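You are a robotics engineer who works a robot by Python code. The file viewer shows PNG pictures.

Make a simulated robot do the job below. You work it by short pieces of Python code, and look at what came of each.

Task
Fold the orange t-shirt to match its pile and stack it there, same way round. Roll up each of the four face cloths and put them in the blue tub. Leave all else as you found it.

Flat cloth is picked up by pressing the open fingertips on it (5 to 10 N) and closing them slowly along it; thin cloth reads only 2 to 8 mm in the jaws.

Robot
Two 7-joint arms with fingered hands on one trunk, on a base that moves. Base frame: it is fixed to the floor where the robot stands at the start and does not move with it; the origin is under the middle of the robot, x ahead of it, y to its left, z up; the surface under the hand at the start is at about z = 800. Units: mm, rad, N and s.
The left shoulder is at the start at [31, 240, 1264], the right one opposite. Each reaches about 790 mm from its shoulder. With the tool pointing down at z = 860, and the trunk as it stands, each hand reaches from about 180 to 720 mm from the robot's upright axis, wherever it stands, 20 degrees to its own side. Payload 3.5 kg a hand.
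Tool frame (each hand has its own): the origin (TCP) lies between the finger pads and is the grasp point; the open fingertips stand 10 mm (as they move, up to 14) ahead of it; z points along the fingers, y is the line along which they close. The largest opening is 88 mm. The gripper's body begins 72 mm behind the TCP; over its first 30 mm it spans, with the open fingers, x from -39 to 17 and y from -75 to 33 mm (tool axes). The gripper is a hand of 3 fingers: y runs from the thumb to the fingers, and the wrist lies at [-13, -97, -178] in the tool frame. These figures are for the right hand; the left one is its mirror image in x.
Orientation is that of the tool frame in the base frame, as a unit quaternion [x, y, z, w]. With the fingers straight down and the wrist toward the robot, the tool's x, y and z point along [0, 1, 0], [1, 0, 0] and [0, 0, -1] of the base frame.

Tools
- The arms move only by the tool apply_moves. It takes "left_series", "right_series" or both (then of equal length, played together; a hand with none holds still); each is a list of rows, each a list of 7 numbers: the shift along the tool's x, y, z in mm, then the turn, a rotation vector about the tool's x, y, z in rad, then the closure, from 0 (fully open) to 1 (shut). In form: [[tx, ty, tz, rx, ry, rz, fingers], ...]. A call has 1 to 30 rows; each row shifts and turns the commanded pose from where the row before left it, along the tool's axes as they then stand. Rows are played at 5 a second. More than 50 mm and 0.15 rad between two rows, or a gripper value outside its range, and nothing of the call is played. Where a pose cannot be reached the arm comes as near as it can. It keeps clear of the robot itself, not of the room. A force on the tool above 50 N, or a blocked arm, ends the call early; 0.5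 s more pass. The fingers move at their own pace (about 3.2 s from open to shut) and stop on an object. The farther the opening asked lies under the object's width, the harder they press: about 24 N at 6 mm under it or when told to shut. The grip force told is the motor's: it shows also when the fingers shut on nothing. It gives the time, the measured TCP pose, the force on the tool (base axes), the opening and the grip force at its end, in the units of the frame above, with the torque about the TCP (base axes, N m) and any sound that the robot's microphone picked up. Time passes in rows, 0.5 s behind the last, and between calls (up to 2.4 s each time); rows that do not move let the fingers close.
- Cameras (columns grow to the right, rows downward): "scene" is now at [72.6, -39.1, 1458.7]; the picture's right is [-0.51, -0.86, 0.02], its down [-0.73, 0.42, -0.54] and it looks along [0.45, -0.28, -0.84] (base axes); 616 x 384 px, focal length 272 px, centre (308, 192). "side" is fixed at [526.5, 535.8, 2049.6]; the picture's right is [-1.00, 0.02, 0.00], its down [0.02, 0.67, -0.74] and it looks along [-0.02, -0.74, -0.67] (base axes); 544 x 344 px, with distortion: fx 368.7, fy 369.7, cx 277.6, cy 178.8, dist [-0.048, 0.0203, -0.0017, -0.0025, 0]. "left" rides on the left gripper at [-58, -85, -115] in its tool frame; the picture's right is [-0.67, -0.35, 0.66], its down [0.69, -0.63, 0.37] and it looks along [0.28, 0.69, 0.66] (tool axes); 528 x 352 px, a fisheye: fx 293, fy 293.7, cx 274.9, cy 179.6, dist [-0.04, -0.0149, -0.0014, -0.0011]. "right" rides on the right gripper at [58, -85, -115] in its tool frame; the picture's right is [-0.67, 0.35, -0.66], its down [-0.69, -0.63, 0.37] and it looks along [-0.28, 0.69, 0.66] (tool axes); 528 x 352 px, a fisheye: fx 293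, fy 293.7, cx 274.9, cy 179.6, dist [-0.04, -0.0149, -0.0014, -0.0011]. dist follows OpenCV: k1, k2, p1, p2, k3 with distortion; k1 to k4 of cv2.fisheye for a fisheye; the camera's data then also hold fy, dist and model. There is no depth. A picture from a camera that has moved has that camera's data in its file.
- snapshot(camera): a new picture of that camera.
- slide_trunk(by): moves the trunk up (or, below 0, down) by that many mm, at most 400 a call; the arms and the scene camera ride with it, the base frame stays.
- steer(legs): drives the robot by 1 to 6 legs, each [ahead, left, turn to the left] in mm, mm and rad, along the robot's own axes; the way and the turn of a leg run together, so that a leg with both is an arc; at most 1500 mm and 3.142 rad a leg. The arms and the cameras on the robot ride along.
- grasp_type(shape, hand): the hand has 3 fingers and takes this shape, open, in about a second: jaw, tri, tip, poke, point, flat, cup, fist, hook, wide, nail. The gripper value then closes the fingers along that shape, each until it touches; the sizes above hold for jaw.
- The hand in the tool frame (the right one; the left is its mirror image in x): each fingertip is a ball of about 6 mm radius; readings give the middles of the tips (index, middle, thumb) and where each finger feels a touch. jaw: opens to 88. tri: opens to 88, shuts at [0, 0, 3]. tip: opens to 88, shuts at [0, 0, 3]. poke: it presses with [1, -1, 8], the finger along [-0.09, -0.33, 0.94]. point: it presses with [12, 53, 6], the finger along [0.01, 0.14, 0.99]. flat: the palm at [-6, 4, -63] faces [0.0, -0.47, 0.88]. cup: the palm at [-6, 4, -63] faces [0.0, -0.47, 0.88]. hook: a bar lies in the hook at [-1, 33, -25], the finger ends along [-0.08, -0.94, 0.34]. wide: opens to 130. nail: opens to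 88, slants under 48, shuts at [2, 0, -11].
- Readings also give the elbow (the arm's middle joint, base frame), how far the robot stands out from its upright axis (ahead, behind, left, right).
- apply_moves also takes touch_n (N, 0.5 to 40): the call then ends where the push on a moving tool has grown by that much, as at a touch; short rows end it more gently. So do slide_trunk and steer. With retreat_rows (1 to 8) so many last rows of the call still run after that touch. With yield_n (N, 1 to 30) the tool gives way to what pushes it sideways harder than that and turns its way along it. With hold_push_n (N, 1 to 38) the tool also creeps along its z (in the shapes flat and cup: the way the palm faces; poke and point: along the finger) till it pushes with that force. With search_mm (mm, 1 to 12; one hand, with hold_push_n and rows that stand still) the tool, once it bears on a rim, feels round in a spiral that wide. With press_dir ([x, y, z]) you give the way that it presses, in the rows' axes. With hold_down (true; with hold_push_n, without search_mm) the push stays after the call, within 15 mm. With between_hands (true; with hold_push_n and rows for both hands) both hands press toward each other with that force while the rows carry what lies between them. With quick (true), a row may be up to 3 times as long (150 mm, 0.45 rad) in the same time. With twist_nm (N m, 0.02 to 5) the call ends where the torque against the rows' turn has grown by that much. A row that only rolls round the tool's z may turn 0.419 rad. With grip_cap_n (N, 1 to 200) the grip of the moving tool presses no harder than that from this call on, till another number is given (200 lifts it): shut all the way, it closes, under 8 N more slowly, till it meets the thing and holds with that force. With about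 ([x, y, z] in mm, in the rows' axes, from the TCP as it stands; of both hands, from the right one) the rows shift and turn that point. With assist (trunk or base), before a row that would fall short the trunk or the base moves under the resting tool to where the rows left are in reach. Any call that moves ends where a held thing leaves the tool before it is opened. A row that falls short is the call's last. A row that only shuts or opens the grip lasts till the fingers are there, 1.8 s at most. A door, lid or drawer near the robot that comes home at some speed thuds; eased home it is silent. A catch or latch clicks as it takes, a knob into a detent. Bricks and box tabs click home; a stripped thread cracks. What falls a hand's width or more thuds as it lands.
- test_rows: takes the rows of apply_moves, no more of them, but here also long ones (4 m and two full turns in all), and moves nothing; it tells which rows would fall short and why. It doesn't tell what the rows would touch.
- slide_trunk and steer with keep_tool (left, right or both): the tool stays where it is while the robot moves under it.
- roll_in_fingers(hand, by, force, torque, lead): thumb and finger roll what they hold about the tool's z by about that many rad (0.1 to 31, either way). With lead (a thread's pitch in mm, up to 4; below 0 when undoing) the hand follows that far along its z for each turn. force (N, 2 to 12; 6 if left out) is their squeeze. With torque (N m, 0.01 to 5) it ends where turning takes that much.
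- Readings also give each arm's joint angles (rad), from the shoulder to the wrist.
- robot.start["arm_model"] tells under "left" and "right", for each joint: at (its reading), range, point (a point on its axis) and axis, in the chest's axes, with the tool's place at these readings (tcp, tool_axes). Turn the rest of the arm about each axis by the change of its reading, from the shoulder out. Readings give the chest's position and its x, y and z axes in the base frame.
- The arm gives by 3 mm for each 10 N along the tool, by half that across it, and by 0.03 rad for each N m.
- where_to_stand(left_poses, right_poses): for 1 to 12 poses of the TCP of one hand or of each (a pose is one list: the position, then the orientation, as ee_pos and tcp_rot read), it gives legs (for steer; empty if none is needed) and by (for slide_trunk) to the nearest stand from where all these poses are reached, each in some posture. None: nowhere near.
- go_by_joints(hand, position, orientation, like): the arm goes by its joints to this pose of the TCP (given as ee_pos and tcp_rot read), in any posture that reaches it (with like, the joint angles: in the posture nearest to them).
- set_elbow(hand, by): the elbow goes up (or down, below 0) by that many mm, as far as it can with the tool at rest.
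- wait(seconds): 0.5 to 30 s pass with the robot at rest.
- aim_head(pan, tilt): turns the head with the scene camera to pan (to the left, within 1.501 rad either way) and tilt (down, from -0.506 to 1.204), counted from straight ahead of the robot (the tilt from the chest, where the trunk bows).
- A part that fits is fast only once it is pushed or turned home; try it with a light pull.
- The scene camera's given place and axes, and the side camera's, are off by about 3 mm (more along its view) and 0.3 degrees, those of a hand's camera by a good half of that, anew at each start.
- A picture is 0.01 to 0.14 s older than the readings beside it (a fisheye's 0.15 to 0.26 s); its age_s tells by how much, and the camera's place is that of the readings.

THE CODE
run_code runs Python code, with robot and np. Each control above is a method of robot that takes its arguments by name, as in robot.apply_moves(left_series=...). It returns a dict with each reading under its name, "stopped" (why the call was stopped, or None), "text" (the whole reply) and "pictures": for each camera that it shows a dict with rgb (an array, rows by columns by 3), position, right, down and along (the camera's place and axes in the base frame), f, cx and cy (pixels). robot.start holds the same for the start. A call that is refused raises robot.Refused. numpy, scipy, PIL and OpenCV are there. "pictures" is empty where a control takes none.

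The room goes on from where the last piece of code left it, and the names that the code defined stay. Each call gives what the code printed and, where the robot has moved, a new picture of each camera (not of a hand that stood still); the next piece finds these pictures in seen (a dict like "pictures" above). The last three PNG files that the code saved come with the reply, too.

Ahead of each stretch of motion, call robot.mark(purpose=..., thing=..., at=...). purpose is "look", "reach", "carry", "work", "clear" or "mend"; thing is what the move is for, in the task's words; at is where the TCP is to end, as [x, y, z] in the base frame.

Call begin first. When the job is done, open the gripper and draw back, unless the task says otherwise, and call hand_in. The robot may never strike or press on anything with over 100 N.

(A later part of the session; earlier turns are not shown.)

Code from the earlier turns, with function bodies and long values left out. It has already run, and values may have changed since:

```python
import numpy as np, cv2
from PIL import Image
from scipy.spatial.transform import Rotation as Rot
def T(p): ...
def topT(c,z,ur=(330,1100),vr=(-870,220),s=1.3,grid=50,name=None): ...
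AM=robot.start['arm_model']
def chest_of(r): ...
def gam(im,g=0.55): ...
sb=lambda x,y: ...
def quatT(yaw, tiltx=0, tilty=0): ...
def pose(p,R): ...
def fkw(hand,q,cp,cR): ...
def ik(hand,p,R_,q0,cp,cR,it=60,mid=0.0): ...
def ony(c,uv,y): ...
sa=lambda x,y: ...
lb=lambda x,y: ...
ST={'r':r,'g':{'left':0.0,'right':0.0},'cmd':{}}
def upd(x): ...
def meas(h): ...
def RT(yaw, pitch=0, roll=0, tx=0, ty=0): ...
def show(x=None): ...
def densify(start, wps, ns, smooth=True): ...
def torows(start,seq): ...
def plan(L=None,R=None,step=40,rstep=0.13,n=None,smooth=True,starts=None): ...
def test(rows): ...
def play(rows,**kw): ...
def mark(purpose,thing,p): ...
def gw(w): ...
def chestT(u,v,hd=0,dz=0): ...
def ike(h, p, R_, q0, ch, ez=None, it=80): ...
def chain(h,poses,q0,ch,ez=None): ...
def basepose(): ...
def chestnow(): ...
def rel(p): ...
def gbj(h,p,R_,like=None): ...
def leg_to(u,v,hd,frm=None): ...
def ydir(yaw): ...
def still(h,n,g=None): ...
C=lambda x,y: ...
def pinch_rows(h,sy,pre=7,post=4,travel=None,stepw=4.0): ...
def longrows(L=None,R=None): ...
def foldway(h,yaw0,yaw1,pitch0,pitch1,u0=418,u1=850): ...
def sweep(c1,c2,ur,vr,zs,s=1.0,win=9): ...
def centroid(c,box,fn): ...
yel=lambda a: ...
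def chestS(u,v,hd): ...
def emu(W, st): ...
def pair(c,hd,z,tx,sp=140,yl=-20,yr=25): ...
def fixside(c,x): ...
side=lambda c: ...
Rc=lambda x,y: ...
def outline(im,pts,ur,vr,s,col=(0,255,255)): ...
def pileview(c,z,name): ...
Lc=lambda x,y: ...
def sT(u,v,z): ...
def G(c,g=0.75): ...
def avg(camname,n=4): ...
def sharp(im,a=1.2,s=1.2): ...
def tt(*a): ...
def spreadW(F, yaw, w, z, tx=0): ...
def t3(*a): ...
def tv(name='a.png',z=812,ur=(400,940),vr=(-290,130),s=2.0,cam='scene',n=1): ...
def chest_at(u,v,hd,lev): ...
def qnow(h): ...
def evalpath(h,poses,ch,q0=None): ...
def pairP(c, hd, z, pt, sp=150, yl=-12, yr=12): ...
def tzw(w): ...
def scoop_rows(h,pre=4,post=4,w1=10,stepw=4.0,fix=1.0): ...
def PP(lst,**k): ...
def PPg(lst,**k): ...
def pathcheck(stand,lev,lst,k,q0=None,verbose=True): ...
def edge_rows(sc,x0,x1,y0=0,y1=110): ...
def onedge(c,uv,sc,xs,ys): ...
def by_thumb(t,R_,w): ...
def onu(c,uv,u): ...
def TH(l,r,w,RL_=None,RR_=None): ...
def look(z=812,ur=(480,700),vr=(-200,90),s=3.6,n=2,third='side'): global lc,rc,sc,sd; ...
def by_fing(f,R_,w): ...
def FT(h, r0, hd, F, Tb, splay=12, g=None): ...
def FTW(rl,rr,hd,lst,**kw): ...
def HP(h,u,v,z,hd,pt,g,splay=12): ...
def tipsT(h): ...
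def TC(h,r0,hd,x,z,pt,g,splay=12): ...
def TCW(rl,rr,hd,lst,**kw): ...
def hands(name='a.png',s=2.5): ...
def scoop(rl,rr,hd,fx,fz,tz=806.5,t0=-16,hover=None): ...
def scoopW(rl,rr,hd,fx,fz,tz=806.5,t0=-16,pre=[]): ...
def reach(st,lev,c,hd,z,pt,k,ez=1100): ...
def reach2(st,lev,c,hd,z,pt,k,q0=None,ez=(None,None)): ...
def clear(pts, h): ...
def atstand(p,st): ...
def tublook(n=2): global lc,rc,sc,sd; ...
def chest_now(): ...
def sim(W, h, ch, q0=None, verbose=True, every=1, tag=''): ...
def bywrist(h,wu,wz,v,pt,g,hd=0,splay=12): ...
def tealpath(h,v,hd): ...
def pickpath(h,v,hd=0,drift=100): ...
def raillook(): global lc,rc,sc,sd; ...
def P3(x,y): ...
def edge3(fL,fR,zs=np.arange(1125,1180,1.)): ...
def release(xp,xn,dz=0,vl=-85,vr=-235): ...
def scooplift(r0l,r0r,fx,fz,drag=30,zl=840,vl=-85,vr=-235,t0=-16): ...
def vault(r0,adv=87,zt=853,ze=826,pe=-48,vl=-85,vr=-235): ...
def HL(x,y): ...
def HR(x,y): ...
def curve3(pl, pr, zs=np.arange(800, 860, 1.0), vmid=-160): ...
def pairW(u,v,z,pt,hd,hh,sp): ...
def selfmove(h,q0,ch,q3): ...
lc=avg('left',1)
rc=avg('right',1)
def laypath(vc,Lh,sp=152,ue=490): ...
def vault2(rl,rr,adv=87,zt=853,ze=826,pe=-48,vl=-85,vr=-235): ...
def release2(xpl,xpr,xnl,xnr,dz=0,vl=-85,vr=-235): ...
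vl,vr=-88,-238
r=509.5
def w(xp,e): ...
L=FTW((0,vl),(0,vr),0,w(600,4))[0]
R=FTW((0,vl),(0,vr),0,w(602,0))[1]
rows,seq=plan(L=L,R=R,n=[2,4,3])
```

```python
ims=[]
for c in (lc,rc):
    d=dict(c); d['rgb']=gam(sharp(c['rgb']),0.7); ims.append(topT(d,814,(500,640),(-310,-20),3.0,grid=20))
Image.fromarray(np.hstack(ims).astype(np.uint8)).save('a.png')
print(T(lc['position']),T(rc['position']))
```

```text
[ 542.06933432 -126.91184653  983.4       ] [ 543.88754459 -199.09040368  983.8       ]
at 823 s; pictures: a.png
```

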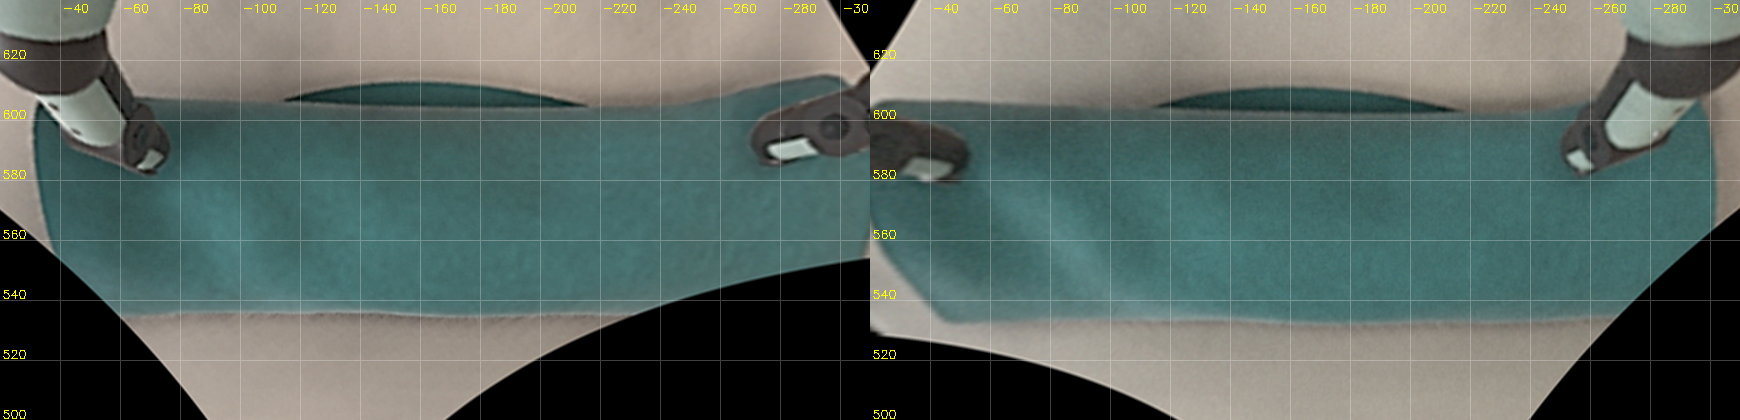

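```python
c=(569,-166)
L,R=PPg([((585,-165),0,853,-3,gw(72)),((570,-166),0,843,2,gw(86)),(c,0,813.5,3,gw(86))],sp=140)
rows,seq=plan(L=L,R=R,n=[5,3,4]); test(rows)
mark('reach','teal face cloth roll',L[-1][0])
x=play(rows,grip_cap_n=8); show()
look(ur=(460,760),vr=(-300,-10)); hands('a.png',2.2)
```

```text
12 rows; ['every row is in reach']
t 825.4 stopped: None
left p [568.5 -95.3 813.6] y [ 0.98 -0.21  0.05] z [ 0.05  0.   -1.  ] F [ 1.  -0.4  0. ] w 82.4 f 0.1 elb [315. 168. 907.] q [0.466, 0.398, -0.75, 2.032, 0.593, -1.758, 1.316]
right p [ 568.8 -236.1  813.4] y [0.98 0.21 0.05] z [ 0.05 -0.   -1.  ] F [-2.1  0.3  2. ] w 82.1 f 0.0 elb [ 366. -537.  963.] q [0.67, 0.648, -0.986, 2.068, 0.707, -1.672, 1.581]
base [ 137. -160.] 0.4 chest [ 145. -158. 1171.] [0.9389, -0.3236, -0.1174] [-247.0, 207.0] [500.0, 260.0, 400.0, 450.0]
  > left joints allow a turn about the tool's z of: [5.236, -0.873]
  > right joints allow a turn about the tool's z of: [1.222, -5.236]
at 825 s; pictures: scene, right, left, side, b.png, c.png, a.png
```

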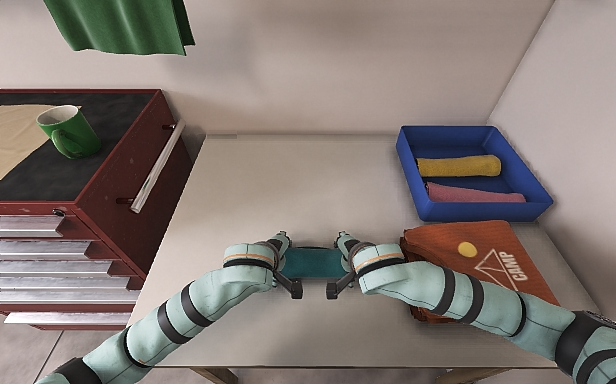

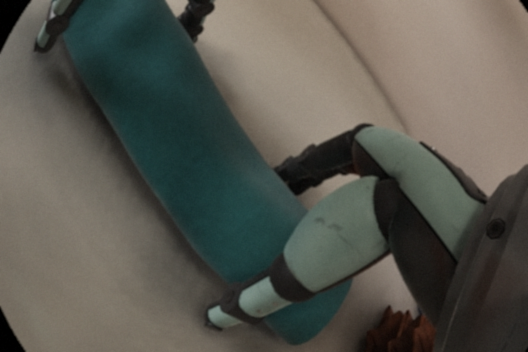

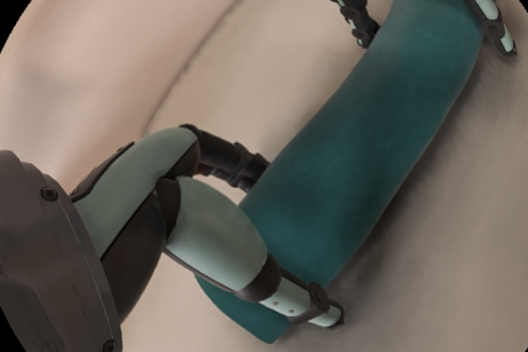

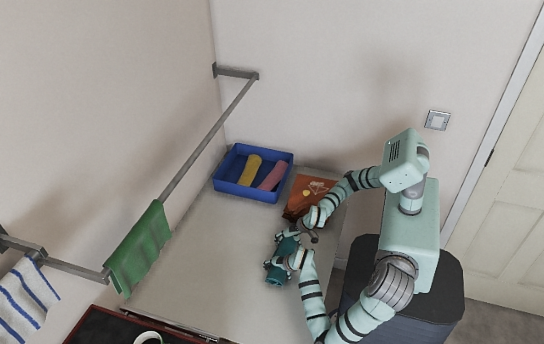

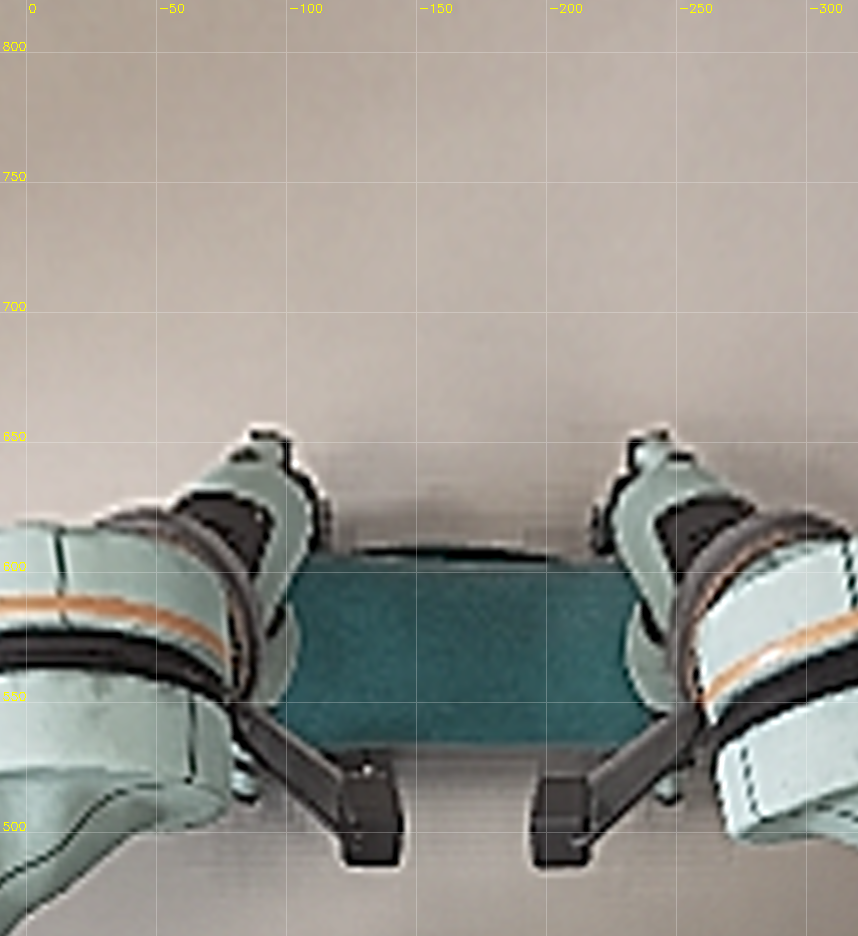

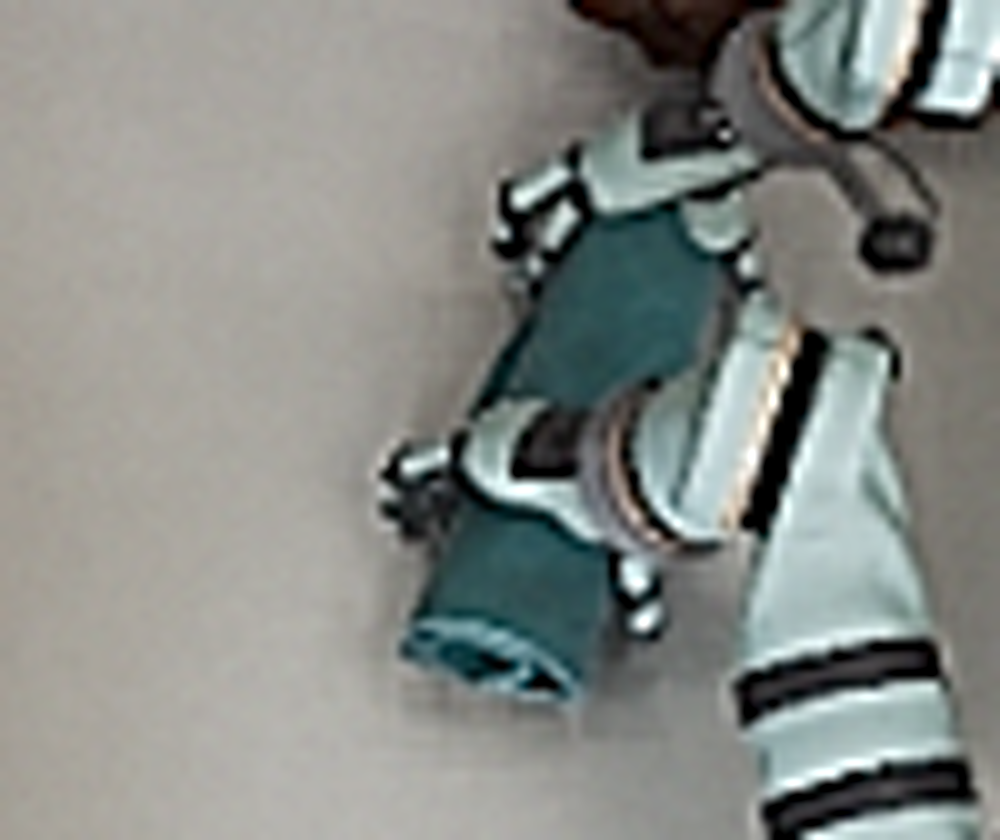

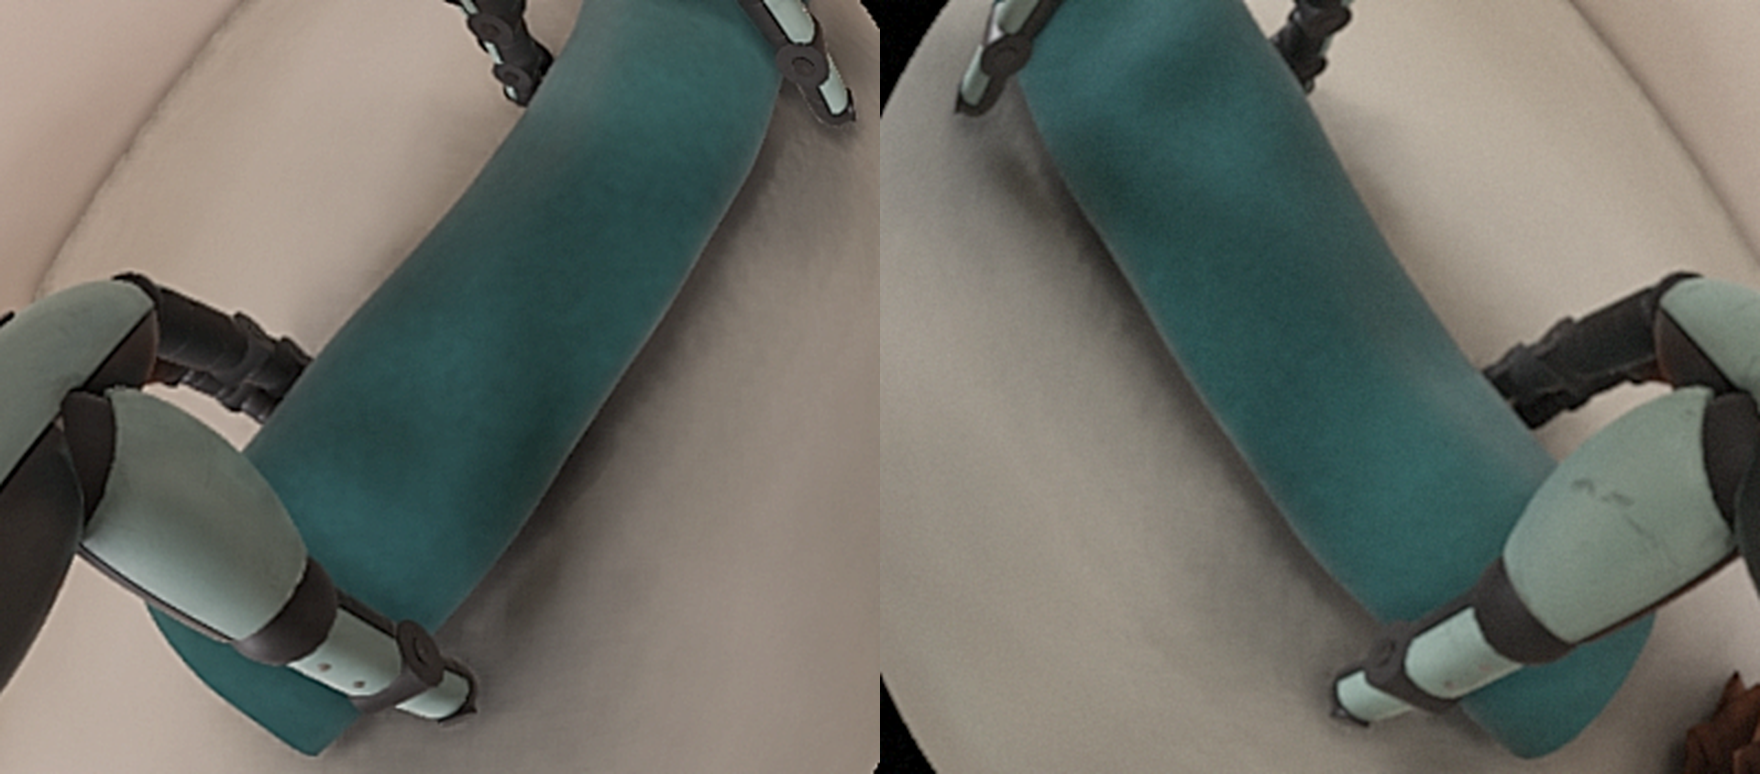

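```python
ws=[80,74,68,62,56,50,44,38,32,26,21,18,18,18]
rows={h:[[0,0,0,0,0,0,gw(w_)] for w_ in ws] for h in ('left','right')}
x=play(rows); show()
look(ur=(460,760),vr=(-300,-10)); hands('a.png',2.2)
print([l for l in ST['r']['text'].split('\n') if 'fingertips' in l or 'touch' in l])
```

```text
t 829.1 stopped: None
left p [568.4 -95.3 814. ] y [ 0.98 -0.21  0.05] z [ 0.05 -0.   -1.  ] F [ 1.  -0.6  0.7] w 20.0 f 7.8 elb [316. 169. 907.] q [0.466, 0.398, -0.75, 2.032, 0.595, -1.758, 1.316]
right p [ 568.7 -236.1  813.9] y [0.98 0.21 0.05] z [ 0.05 -0.   -1.  ] F [-1.5  0.9  4.1] w 19.4 f 7.1 elb [ 366. -537.  964.] q [0.67, 0.648, -0.984, 2.068, 0.707, -1.672, 1.581]
base [ 137. -160.] 0.4 chest [ 144. -157. 1171.] [0.9389, -0.3236, -0.1172] [-247.0, 207.0] [480.0, 260.0, 400.0, 450.0]
  > left_mean force: [0.81, -0.77, 0.3]
  > right_mean force: [-1.7, 1.2, 2.45]
  > left joints allow a turn about the tool's z of: [5.236, -0.873]
  > right joints allow a turn about the tool's z of: [1.222, -5.236]
['left_fingertips: [[-5.0, 14.8, 2.6], [9.3, 17.3, 1.7], [-0.4, -8.9, 0.9]]', 'right_fingertips: [[5.1, 14.9, 2.6], [-9.0, 17.3, 3.5], [1.3, -10.3, 0.8]]']
at 829 s; pictures: scene, right, left, side, b.png, c.png, a.png
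```

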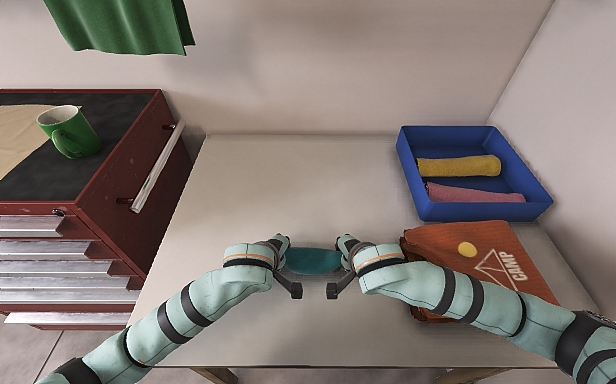

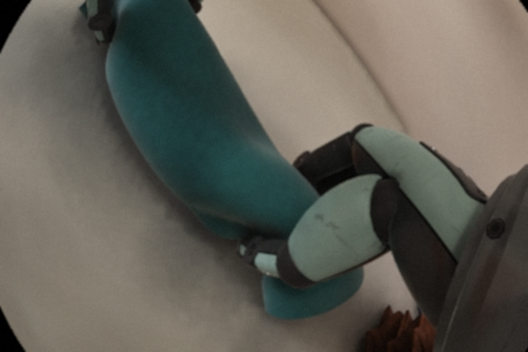

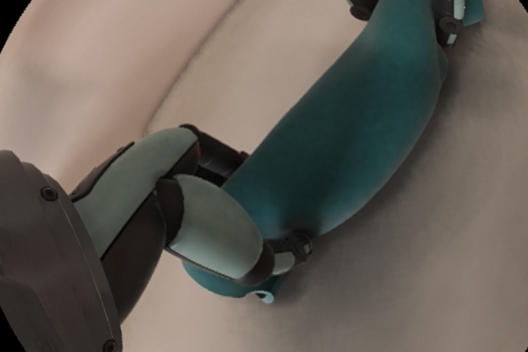

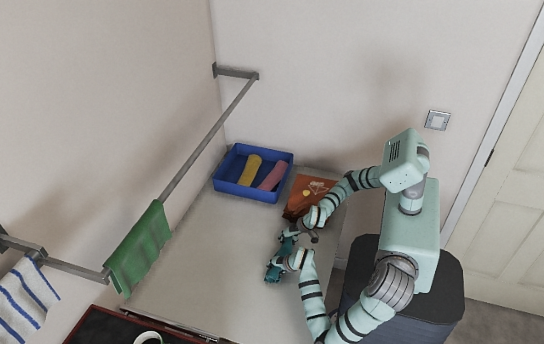

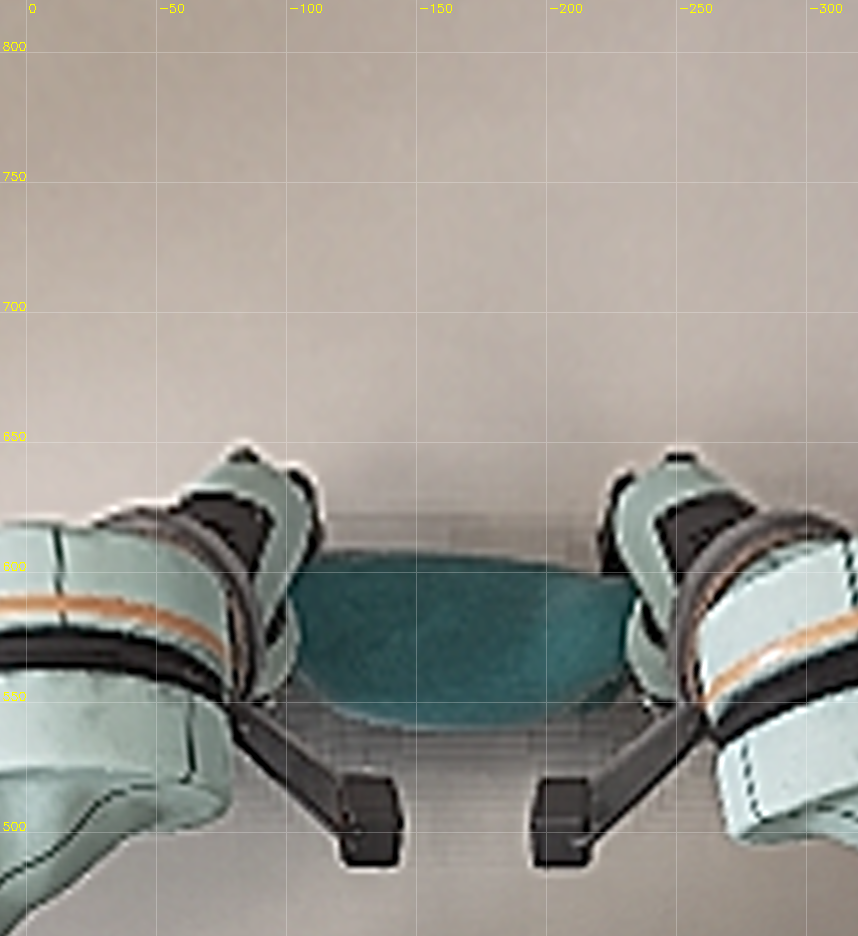

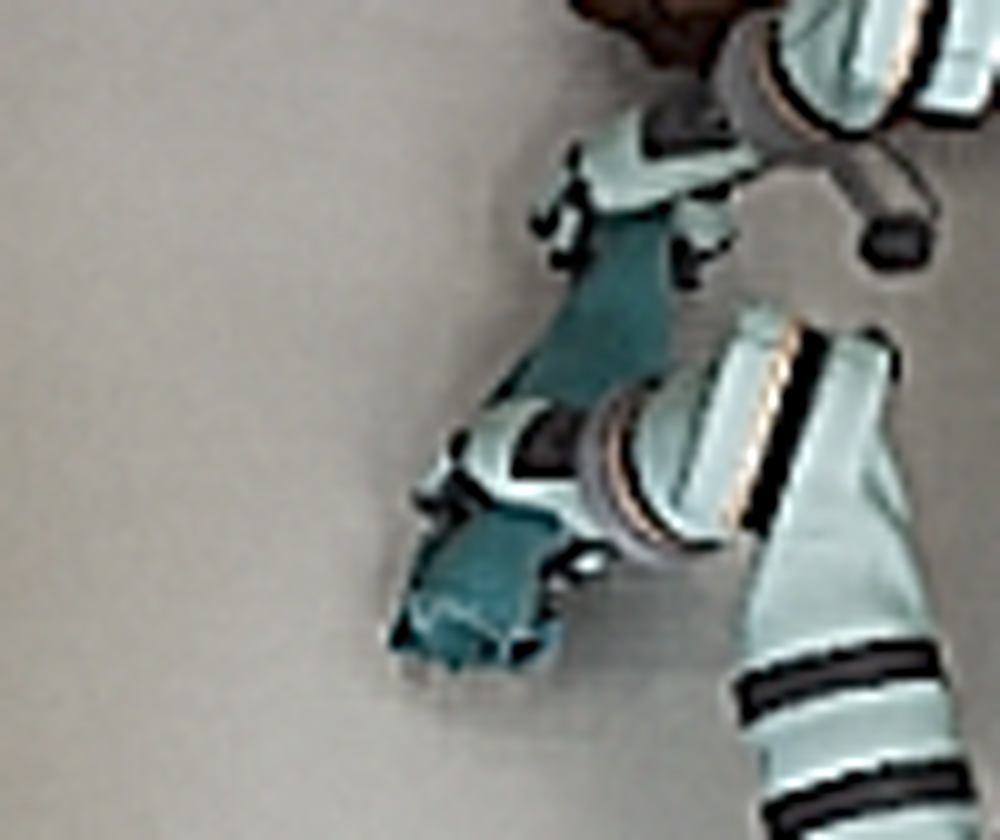

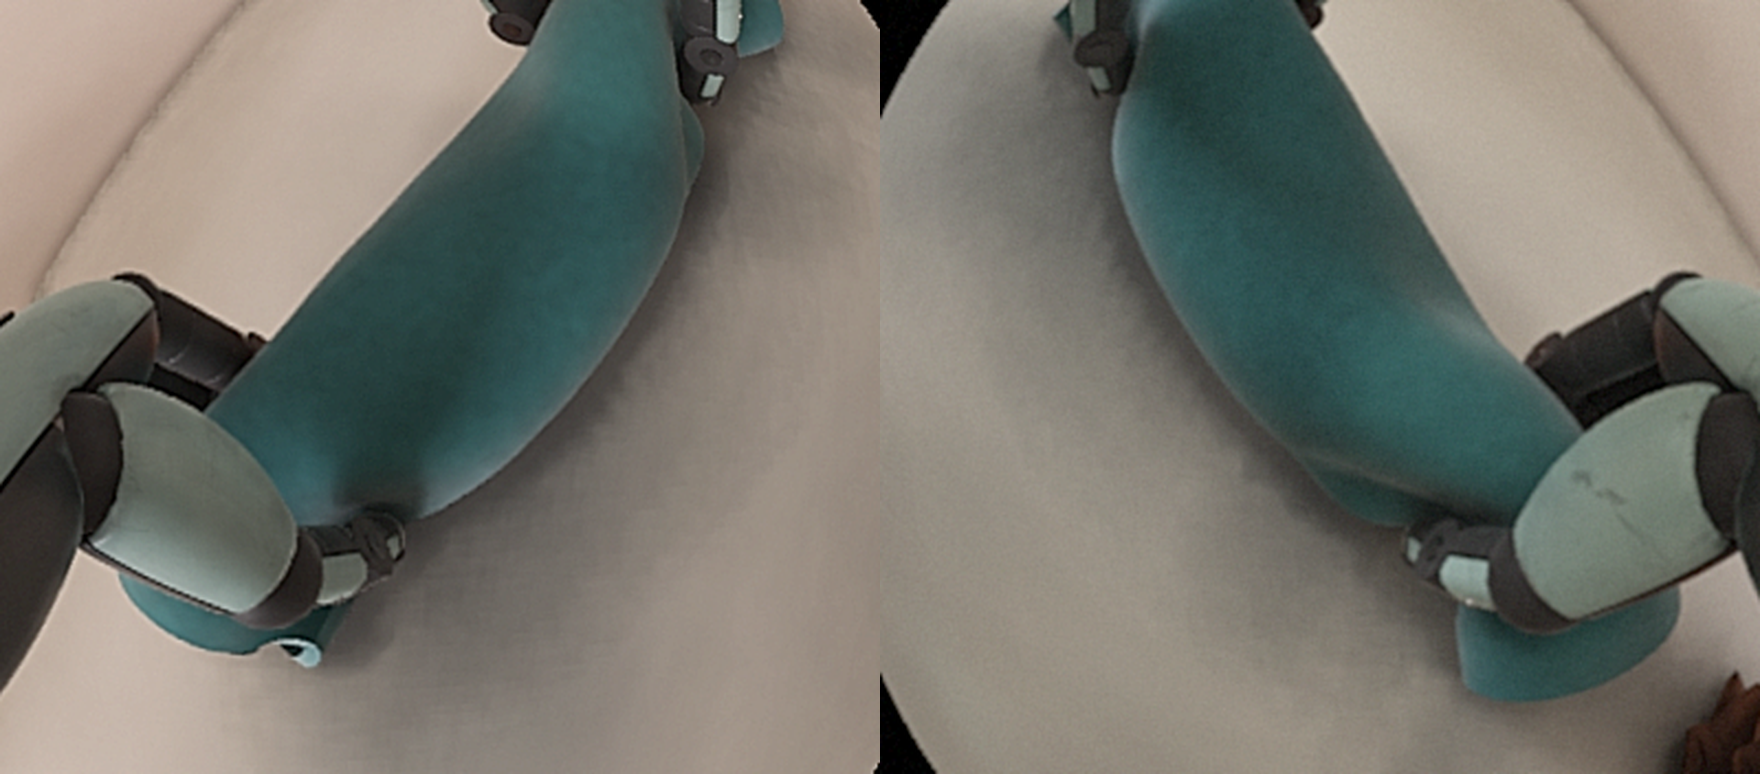

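```python
for st in [(126,-314,-15),(135,-314,-15)]:
  for lev in (-138,-160,-180):
    for (c,z,pt) in [((820,-594),935,14),((818,-594),870,6),((803,-594),822,0),((803,-594),935,16)]:
        o=reach2(st,lev,c,0,z,pt,dict(sp=140),q0={h:qnow(h) for h in ('left','right')})
        print(st,lev,c,z,pt,' | '.join('e%.0f q4 %.2f elb %s %s'%(e,q[3],pts[3].round(0),clear(pts,h)) for (e,q,pts),h in zip(o,('left','right'))))
print(chest_now()[0], chest_at(137,-160,0.4,-90)[0])
```

```text
(126, -314, -15) -138 (820, -594) 935 14 e0 q4 0.81 elb [ 529. -256. 1043.] pile 162 rim 202 wall 279 | e0 q4 0.93 elb [ 404. -712. 1039.] pile 181 rim 205 wall 58
(126, -314, -15) -138 (818, -594) 870 6 e0 q4 0.51 elb [ 518. -276. 1050.] pile 147 rim 157 wall 279 | e0 q4 0.64 elb [ 421. -678. 1037.] pile 159 rim 157 wall 73
(126, -314, -15) -138 (803, -594) 822 0 e1 q4 0.20 elb [ 499. -305. 1062.] pile 122 rim 120 wall 280 | e0 q4 0.46 elb [ 428. -658. 1034.] pile 140 rim 120 wall 73
(126, -314, -15) -138 (803, -594) 935 16 e0 q4 0.96 elb [ 523. -249. 1019.] pile 145 rim 199 wall 279 | e0 q4 1.10 elb [ 385. -734. 1028.] pile 187 rim 203 wall 36
(126, -314, -15) -160 (820, -594) 935 14 e0 q4 0.91 elb [ 532. -263. 1007.] pile 135 rim 194 wall 279 | e0 q4 1.03 elb [ 410. -724. 1018.] pile 171 rim 202 wall 46
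(126, -314, -15) -160 (818, -594) 870 6 e0 q4 0.71 elb [ 534. -264. 1014.] pile 128 rim 155 wall 279 | e0 q4 0.81 elb [ 422. -698. 1009.] pile 148 rim 156 wall 72
(126, -314, -15) -160 (803, -594) 822 0 e0 q4 0.60 elb [ 530. -268. 1011.] pile 110 rim 120 wall 279 | e0 q4 0.71 elb [ 424. -686.  999.] pile 132 rim 120 wall 73
(126, -314, -15) -160 (803, -594) 935 16 e0 q4 1.04 elb [ 527. -258.  987.] pile 120 rim 191 wall 279 | e0 q4 1.19 elb [ 392. -744. 1008.] pile 181 rim 203 wall 26
(126, -314, -15) -180 (820, -594) 935 14 e0 q4 0.98 elb [ 540. -266.  984.] pile 116 rim 187 wall 279 | e0 q4 1.10 elb [ 416. -733. 1000.] pile 162 rim 200 wall 37
(126, -314, -15) -180 (818, -594) 870 6 e0 q4 0.83 elb [ 535. -270.  977.] pile 100 rim 148 wall 279 | e0 q4 0.92 elb [ 425. -712.  988.] pile 139 rim 154 wall 58
(126, -314, -15) -180 (803, -594) 822 0 e0 q4 0.76 elb [ 539. -263.  975.] pile 89 rim 117 wall 279 | e0 q4 0.85 elb [ 425. -703.  974.] pile 125 rim 118 wall 67
(126, -314, -15) -180 (803, -594) 935 16 e0 q4 1.11 elb [ 532. -266.  963.] pile 100 rim 184 wall 279 | e0 q4 1.25 elb [ 398. -753.  992.] pile 173 rim 201 wall 17
(135, -314, -15) -138 (820, -594) 935 14 e0 q4 0.88 elb [ 536. -253. 1033.] pile 156 rim 200 wall 279 | e0 q4 1.01 elb [ 406. -722. 1034.] pile 183 rim 204 wall 48
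(135, -314, -15) -138 (818, -594) 870 6 e0 q4 0.63 elb [ 530. -265. 1039.] pile 143 rim 157 wall 279 | e0 q4 0.76 elb [ 421. -691. 1027.] pile 158 rim 157 wall 73
(135, -314, -15) -138 (803, -594) 822 0 e0 q4 0.45 elb [ 521. -280. 1038.] pile 118 rim 120 wall 279 | e0 q4 0.62 elb [ 425. -676. 1019.] pile 140 rim 120 wall 73
(135, -314, -15) -138 (803, -594) 935 16 e0 q4 1.01 elb [ 529. -249. 1010.] pile 139 rim 197 wall 279 | e0 q4 1.17 elb [ 387. -742. 1025.] pile 190 rim 203 wall 28
(135, -314, -15) -160 (820, -594) 935 14 e0 q4 0.97 elb [ 537. -263.  997.] pile 127 rim 191 wall 279 | e0 q4 1.10 elb [ 412. -733. 1014.] pile 173 rim 202 wall 37
(135, -314, -15) -160 (818, -594) 870 6 e0 q4 0.79 elb [ 543. -258. 1005.] pile 122 rim 153 wall 279 | e0 q4 0.90 elb [ 423. -709. 1003.] pile 149 rim 155 wall 61
(135, -314, -15) -160 (803, -594) 822 0 e0 q4 0.69 elb [ 538. -262.  998.] pile 104 rim 120 wall 279 | e0 q4 0.81 elb [ 424. -698.  990.] pile 133 rim 120 wall 72
(135, -314, -15) -160 (803, -594) 935 16 e0 q4 1.09 elb [ 536. -254.  983.] pile 118 rim 190 wall 279 | e0 q4 1.25 elb [ 394. -751. 1005.] pile 183 rim 202 wall 19
(135, -314, -15) -180 (820, -594) 935 14 e0 q4 1.04 elb [ 545. -267.  976.] pile 109 rim 183 wall 279 | e0 q4 1.16 elb [ 418. -742.  997.] pile 164 rim 199 wall 28
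(135, -314, -15) -180 (818, -594) 870 6 e0 q4 0.89 elb [ 542. -267.  968.] pile 94 rim 146 wall 279 | e0 q4 1.00 elb [ 427. -721.  982.] pile 141 rim 153 wall 49
(135, -314, -15) -180 (803, -594) 822 0 e0 q4 0.83 elb [ 547. -258.  966.] pile 83 rim 116 wall 279 | e0 q4 0.94 elb [ 426. -713.  968.] pile 128 rim 118 wall 57
(135, -314, -15) -180 (803, -594) 935 16 e0 q4 1.15 elb [ 543. -261.  961.] pile 100 rim 182 wall 279 | e0 q4 1.31 elb [ 400. -759.  989.] pile 174 rim 201 wall 11
[ 144.48808752 -157.49096026 1170.6       ] [ 151.49964665 -159.89877173 1169.        ]
at 829 s; pictures: none, as the robot has not moved
```

```python
st=(126,-314,-15)
for lev in (-138,-145):
    for (c,z,pt) in [((860,-594),940,10),((850,-594),940,4),((845,-594),940,0),((832,-594),895,2),((820,-594),860,3),((812,-594),835,3),((803,-594),822,2),((805,-594),860,-2),((825,-594),900,-2),((840,-594),935,-2)]:
        o=reach2(st,lev,c,0,z,pt,dict(sp=140),q0={h:qnow(h) for h in ('left','right')})
        print(st,lev,c,z,pt,' | '.join('e%.0f q4 %.2f elb %s %s'%(e,q[3],pts[3].round(0),clear(pts,h)) for (e,q,pts),h in zip(o,('left','right'))))
print(AM['left']['range'])
```

```text
(126, -314, -15) -138 (860, -594) 940 10 e7 q4 0.19 elb [ 511. -303. 1113.] pile 209 rim 219 wall 285 | e6 q4 0.19 elb [ 451. -629. 1113.] pile 218 rim 219 wall 76
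(126, -314, -15) -138 (850, -594) 940 4 e11 q4 0.19 elb [ 512. -301. 1119.] pile 218 rim 229 wall 288 | e11 q4 0.19 elb [ 452. -628. 1118.] pile 224 rim 229 wall 78
(126, -314, -15) -138 (845, -594) 940 0 e14 q4 0.19 elb [ 514. -299. 1122.] pile 222 rim 234 wall 291 | e16 q4 0.19 elb [ 452. -627. 1122.] pile 228 rim 234 wall 79
(126, -314, -15) -138 (832, -594) 895 2 e6 q4 0.19 elb [ 509. -303. 1098.] pile 184 rim 190 wall 284 | e4 q4 0.19 elb [ 450. -630. 1098.] pile 196 rim 190 wall 75
(126, -314, -15) -138 (820, -594) 860 3 e1 q4 0.20 elb [ 504. -305. 1079.] pile 152 rim 153 wall 279 | e0 q4 0.43 elb [ 435. -655. 1054.] pile 164 rim 153 wall 73
(126, -314, -15) -138 (812, -594) 835 3 e0 q4 0.26 elb [ 504. -299. 1060.] pile 128 rim 128 wall 279 | e0 q4 0.50 elb [ 427. -662. 1034.] pile 146 rim 128 wall 73
(126, -314, -15) -138 (803, -594) 822 2 e0 q4 0.37 elb [ 507. -288. 1044.] pile 115 rim 117 wall 279 | e0 q4 0.57 elb [ 420. -669. 1023.] pile 138 rim 116 wall 73
(126, -314, -15) -138 (805, -594) 860 -2 e0 q4 0.21 elb [ 505. -304. 1082.] pile 159 rim 162 wall 279 | e0 q4 0.45 elb [ 435. -657. 1056.] pile 169 rim 161 wall 73
(126, -314, -15) -138 (825, -594) 900 -2 e8 q4 0.20 elb [ 510. -302. 1104.] pile 194 rim 201 wall 286 | e7 q4 0.19 elb [ 451. -629. 1103.] pile 204 rim 201 wall 76
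(126, -314, -15) -138 (840, -594) 935 -2 e15 q4 0.19 elb [ 514. -299. 1121.] pile 221 rim 232 wall 292 | e17 q4 0.19 elb [ 452. -628. 1121.] pile 227 rim 233 wall 80
(126, -314, -15) -145 (860, -594) 940 10 e4 q4 0.19 elb [ 513. -304. 1110.] pile 208 rim 219 wall 283 | e3 q4 0.19 elb [ 455. -630. 1109.] pile 215 rim 219 wall 75
(126, -314, -15) -145 (850, -594) 940 4 e8 q4 0.19 elb [ 515. -303. 1116.] pile 217 rim 229 wall 286 | e8 q4 0.19 elb [ 455. -629. 1115.] pile 221 rim 229 wall 77
(126, -314, -15) -145 (845, -594) 940 0 e12 q4 0.19 elb [ 516. -301. 1119.] pile 221 rim 235 wall 289 | e13 q4 0.19 elb [ 455. -629. 1118.] pile 224 rim 235 wall 78
(126, -314, -15) -145 (832, -594) 895 2 e3 q4 0.19 elb [ 511. -305. 1095.] pile 184 rim 191 wall 281 | e1 q4 0.19 elb [ 453. -631. 1094.] pile 195 rim 191 wall 74
(126, -314, -15) -145 (820, -594) 860 3 e0 q4 0.39 elb [ 518. -287. 1056.] pile 147 rim 153 wall 279 | e0 q4 0.53 elb [ 433. -666. 1040.] pile 157 rim 153 wall 73
(126, -314, -15) -145 (812, -594) 835 3 e0 q4 0.44 elb [ 518. -281. 1040.] pile 124 rim 128 wall 279 | e0 q4 0.59 elb [ 425. -673. 1022.] pile 144 rim 128 wall 73
(126, -314, -15) -145 (803, -594) 822 2 e0 q4 0.49 elb [ 517. -276. 1028.] pile 112 rim 117 wall 279 | e0 q4 0.64 elb [ 418. -679. 1012.] pile 137 rim 116 wall 73
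(126, -314, -15) -145 (805, -594) 860 -2 e0 q4 0.42 elb [ 520. -285. 1058.] pile 153 rim 162 wall 279 | e0 q4 0.54 elb [ 433. -667. 1043.] pile 160 rim 161 wall 73
(126, -314, -15) -145 (825, -594) 900 -2 e5 q4 0.19 elb [ 513. -304. 1100.] pile 193 rim 201 wall 283 | e4 q4 0.19 elb [ 454. -630. 1100.] pile 203 rim 202 wall 75
(126, -314, -15) -145 (840, -594) 935 -2 e13 q4 0.19 elb [ 516. -301. 1118.] pile 220 rim 233 wall 290 | e14 q4 0.19 elb [ 455. -628. 1117.] pile 223 rim 233 wall 79
[[-1.15192, 2.96706], [-0.40143, 2.56563], [-2.56563, 2.56563], [0.03491, 2.51327], [-2.86234, 2.86234], [-2.86234, 2.86234], [-3.00197, 3.00197]]
at 829 s; pictures: none, as the robot has not moved
```

```python
def ustr(z,pt,lev,q4=0.55,st=(126,-314,-15),vc=-594):
    lo,hi=760,1000
    for _ in range(9):
        m=(lo+hi)/2
        o=reach2(st,lev,(m,vc),0,z,pt,dict(sp=140),q0={h:qnow(h) for h in ('left','right')})
        if o[1][1][3]>q4: lo=m
        else: hi=m
    return m,o
for lev in (-140,):
    for z,pt in [(940,14),(940,8),(940,3),(900,6),(900,3),(860,3),(860,0),(835,3),(822,3),(822,0),(822,-3)]:
        m,o=ustr(z,pt,lev)
        print(lev,z,pt,'u %.0f'%m,' | '.join('e%.0f q4 %.2f elb %s'%(e,q[3],pts[3].round(0)) for (e,q,pts),h in zip(o,('left','right'))))
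```

```text
-140 940 14 u 853 e0 q4 0.45 elb [ 524. -282. 1084.] | e0 q4 0.55 elb [ 436. -668. 1071.]
-140 940 8 u 837 e0 q4 0.46 elb [ 524. -283. 1089.] | e0 q4 0.56 elb [ 437. -668. 1077.]
-140 940 3 u 823 e0 q4 0.46 elb [ 524. -285. 1093.] | e0 q4 0.55 elb [ 438. -668. 1082.]
-140 900 6 u 829 e0 q4 0.44 elb [ 521. -283. 1072.] | e0 q4 0.56 elb [ 433. -668. 1058.]
-140 900 3 u 820 e0 q4 0.45 elb [ 520. -284. 1073.] | e0 q4 0.56 elb [ 433. -668. 1061.]
-140 860 3 u 816 e0 q4 0.40 elb [ 515. -287. 1057.] | e0 q4 0.55 elb [ 429. -667. 1041.]
-140 860 0 u 807 e0 q4 0.41 elb [ 517. -285. 1061.] | e0 q4 0.55 elb [ 429. -667. 1044.]
-140 835 3 u 811 e0 q4 0.37 elb [ 510. -289. 1049.] | e0 q4 0.55 elb [ 425. -667. 1029.]
-140 822 3 u 808 e0 q4 0.34 elb [ 507. -291. 1045.] | e0 q4 0.55 elb [ 422. -667. 1023.]
-140 822 0 u 800 e0 q4 0.36 elb [ 509. -289. 1045.] | e0 q4 0.55 elb [ 423. -668. 1024.]
-140 822 -3 u 791 e0 q4 0.37 elb [ 510. -288. 1046.] | e0 q4 0.55 elb [ 424. -668. 1026.]
at 829 s; pictures: none, as the robot has not moved
```

```python
mark('carry','teal face cloth roll',(803,-524,822))
x=upd(robot.slide_trunk(by=-50,keep_tool='both')); show()
st=(126,-314,-15)
Lt,Rt_=PPg([((828,-594),0,940,3,gw(18))],sp=140)
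Le,Re=emu(Lt,st),emu(Rt_,st); print(Le[0][0],Re[0][0])
L0,R0=PPg([((571,-166),0,835,3,gw(18)),((610,-180),3,885,3,gw(18))],sp=140)
ce=(Le[0][0]+Re[0][0])/2
L1,R1=PPg([((720,-205),9,925,3,gw(18))],sp=140)
rows,seq=plan(L=L0+L1+Le,R=R0+R1+Re,step=[9,22,32,32]); test(rows)
o=sim(seq['right'],'right',chest_now(),every=3); o=sim(seq['left'],'left',chest_now(),every=3)
```

```text
t 830.7 stopped: None
left p [568.5 -95.6 814.6] y [ 0.98 -0.21  0.05] z [ 0.05 -0.   -1.  ] F [ 1.  -0.9 -1.2] w 17.1 f 0.6 elb [332. 148. 845.] q [0.511, 0.325, -0.642, 2.194, 0.731, -2.054, 1.36]
right p [ 568.4 -236.3  814. ] y [0.98 0.21 0.05] z [ 0.05 -0.   -1.  ] F [-2.   1.5  2.6] w 16.8 f 0.1 elb [ 390. -536.  914.] q [0.74, 0.658, -0.885, 2.236, 0.892, -1.932, 1.676]
base [ 137. -160.] 0.4 chest [ 163. -158. 1119.] [0.9306, -0.3207, -0.1765] [-197.0, 257.0] [480.0, 260.0, 380.0, 450.0]
[ 869.71061339 -175.26912025  940.        ] [ 906.93929414 -310.2284672   940.        ]
17 rows; ['left hand would fall short: row 17 (row 17: the arm is stretched; short by 5.0 mm and 0.0 rad; the last pose is in reach with the trunk moved by -50.0 mm; with assist the robot looks for a place from which the rows are in reach)', 'right hand would fall short: row 17 (row 17: the arm is stretched; short by 5.0 mm and 0.0 rad; the last pose is in reach with the trunk moved by -150.0 mm; with assist the robot looks for a place from which the rows are in reach)']
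 r 2 [ 571. -236.  835.] e0 m0.26 [ 0.8  0.7 -0.8  2.3  1.  -2.   1.7] elb [ 399. -533.  921.] wr [ 470. -269. 1008.] pile 37 rim 284 wall 237
 r 5 [ 598. -245.  873.] e0 m0.29 [ 0.9  0.7 -0.8  2.2  1.1 -2.   1.6] elb [ 419. -540.  947.] wr [ 498. -282. 1045.] pile 52 rim 271 wall 230
 r 8 [ 665. -261.  908.] e0 m0.50 [ 1.   0.7 -0.6  2.   1.2 -1.8  1.3] elb [ 441. -540.  977.] wr [ 568. -304. 1081.] pile 82 rim 248 wall 230
 r 11 [ 760. -280.  929.] e0 m0.91 [ 1.1  0.7 -0.6  1.6  1.3 -1.6  0.9] elb [ 470. -515. 1003.] wr [ 666. -330. 1102.] pile 108 rim 219 wall 255
 r 14 [ 848. -298.  938.] e0 m0.96 [ 1.3  0.6 -0.5  1.1  1.3 -1.4  0.5] elb [ 503. -467. 1040.] wr [ 757. -353. 1111.] pile 145 rim 212 wall 303
 r 16 [ 907. -310.  940.] e3 m0.16 [ 1.6  0.4 -0.5  0.2  1.4 -1.1 -0.2] elb [ 526. -378. 1121.] wr [ 813. -368. 1112.] pile 223 rim 247 wall 381
 l 2 [571. -96. 835.] e0 m0.31 [ 0.5  0.3 -0.6  2.2  0.8 -2.2  1.4] elb [341. 136. 846.] wr [ 470.  -63. 1008.] pile 308 rim 472 wall 707
 l 5 [ 594. -105.  873.] e0 m0.36 [ 0.6  0.2 -0.5  2.2  0.9 -2.3  1.4] elb [366.  98. 854.] wr [ 491.  -77. 1045.] pile 312 rim 463 wall 693
 l 8 [ 651. -122.  908.] e0 m0.50 [ 0.8  0.1 -0.4  1.9  0.9 -2.4  1.4] elb [414.  66. 889.] wr [ 547. -100. 1081.] pile 312 rim 436 wall 670
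 l 11 [ 735. -142.  929.] e0 m0.52 [ 1.1  0.1 -0.4  1.5  0.8 -2.1  1.4] elb [467.  52. 949.] wr [ 630. -128. 1102.] pile 303 rim 401 wall 642
 l 14 [ 815. -162.  938.] e0 m0.51 [ 1.4  0.1 -0.5  1.   0.7 -1.7  1.3] elb [ 501.   23. 1022.] wr [ 709. -154. 1111.] pile 301 rim 380 wall 616
 l 16 [ 870. -175.  940.] e4 m0.16 [ 1.8 -0.  -0.7  0.2  0.8 -1.2  1. ] elb [ 498.  -48. 1122.] wr [ 759. -168. 1112.] pile 307 rim 369 wall 602
at 831 s; pictures: scene, side
```

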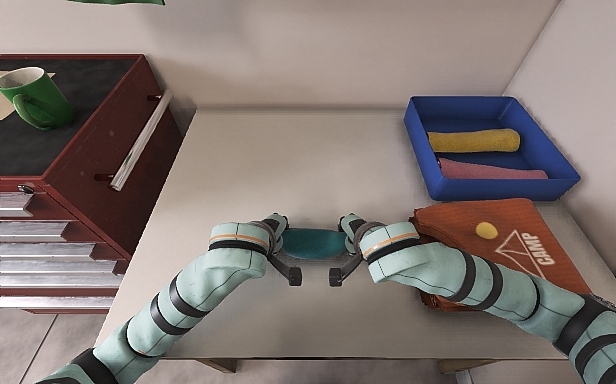

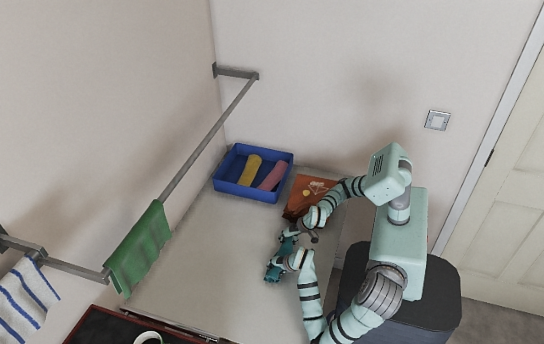

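```python
def chest_st(st):
    p,Rc=chest_now(); b,h0=basepose(); Rz=Rot.from_euler('z',st[2]-h0,degrees=True).as_matrix()
    return atstand(p,st),Rz@Rc
def chk(st,lst,sp=140):
    ch=chest_st(st)
    for c,z,pt in lst:
        s=''
        for i,h in enumerate(('left','right')):
            p,R_,g=pairP(c,0,z,pt,sp=sp)[i]; q,e,pts=ike(h,p,R_,qnow(h),ch,None,it=60)
            s+=' | e%.0f q4 %.2f elb %s'%(e,q[3],pts[3].round(0))
        print(c,z,pt,s)
chk(st,[((826,-594),940,8),((822,-594),900,7),((818,-594),860,7),((812,-594),835,6),((803,-594),822,4),((805,-594),860,3),((812,-594),900,4),((818,-594),935,5)])
Lt,Rt_=PPg([((826,-594),0,940,8,gw(15))],sp=140)
Le,Re=emu(Lt,st),emu(Rt_,st); print(Le[0][0],Re[0][0])
L0,R0=PPg([((571,-166),0,835,3,gw(15)),((610,-180),3,885,4,gw(15))],sp=140)
L1,R1=PPg([((720,-205),9,925,6,gw(15))],sp=140)
rows,seq=plan(L=L0+L1+Le,R=R0+R1+Re,step=[9,22,32,32]); test(rows)
o=sim(seq['right'],'right',chest_now(),every=3); print(atstand(o[-1][2][3],st))
```

```text
(826, -594) 940 8  | e0 q4 0.50 elb [ 518. -279. 1087.] | e0 q4 0.58 elb [ 425. -669. 1076.]
(822, -594) 900 7  | e0 q4 0.44 elb [ 512. -282. 1072.] | e0 q4 0.54 elb [ 423. -665. 1060.]
(818, -594) 860 7  | e0 q4 0.35 elb [ 504. -289. 1062.] | e0 q4 0.50 elb [ 420. -661. 1044.]
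(812, -594) 835 6  | e0 q4 0.20 elb [ 493. -303. 1063.] | e0 q4 0.47 elb [ 419. -657. 1035.]
(803, -594) 822 4  | e0 q4 0.20 elb [ 491. -303. 1058.] | e0 q4 0.49 elb [ 416. -659. 1029.]
(805, -594) 860 3  | e0 q4 0.42 elb [ 507. -283. 1057.] | e0 q4 0.55 elb [ 418. -666. 1043.]
(812, -594) 900 4  | e0 q4 0.48 elb [ 514. -280. 1071.] | e0 q4 0.58 elb [ 422. -668. 1060.]
(818, -594) 935 5  | e0 q4 0.48 elb [ 517. -280. 1087.] | e0 q4 0.57 elb [ 426. -667. 1077.]
[ 867.78262272 -175.80095854  940.        ] [ 905.01130347 -310.7603055   940.        ]
17 rows; ['every row is in reach']
 r 2 [ 571. -236.  835.] e0 m0.26 [ 0.8  0.7 -0.8  2.3  1.  -2.   1.7] elb [ 399. -533.  921.] wr [ 470. -269. 1008.] pile 37 rim 284 wall 237
 r 5 [ 598. -245.  873.] e0 m0.28 [ 0.9  0.7 -0.8  2.2  1.1 -2.   1.6] elb [ 418. -540.  946.] wr [ 496. -282. 1044.] pile 51 rim 272 wall 230
 r 8 [ 666. -261.  908.] e0 m0.48 [ 1.   0.7 -0.7  2.   1.2 -1.8  1.3] elb [ 438. -543.  975.] wr [ 562. -305. 1078.] pile 80 rim 250 wall 227
 r 11 [ 760. -280.  929.] e0 m0.86 [ 1.1  0.7 -0.6  1.6  1.2 -1.5  0.9] elb [ 464. -523.  999.] wr [ 656. -332. 1096.] pile 104 rim 219 wall 247
 r 14 [ 847. -299.  938.] e0 m1.00 [ 1.3  0.6 -0.6  1.2  1.2 -1.3  0.5] elb [ 495. -481. 1030.] wr [ 744. -357. 1103.] pile 135 rim 206 wall 289
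 r 16 [ 905. -311.  940.] e0 m0.54 [ 1.5  0.5 -0.5  0.6  1.3 -1.1  0. ] elb [ 520. -423. 1077.] wr [ 802. -373. 1103.] pile 182 rim 221 wall 347
[ 425.11407529 -669.50540695 1076.99345741]
at 831 s; pictures: scene, side
```

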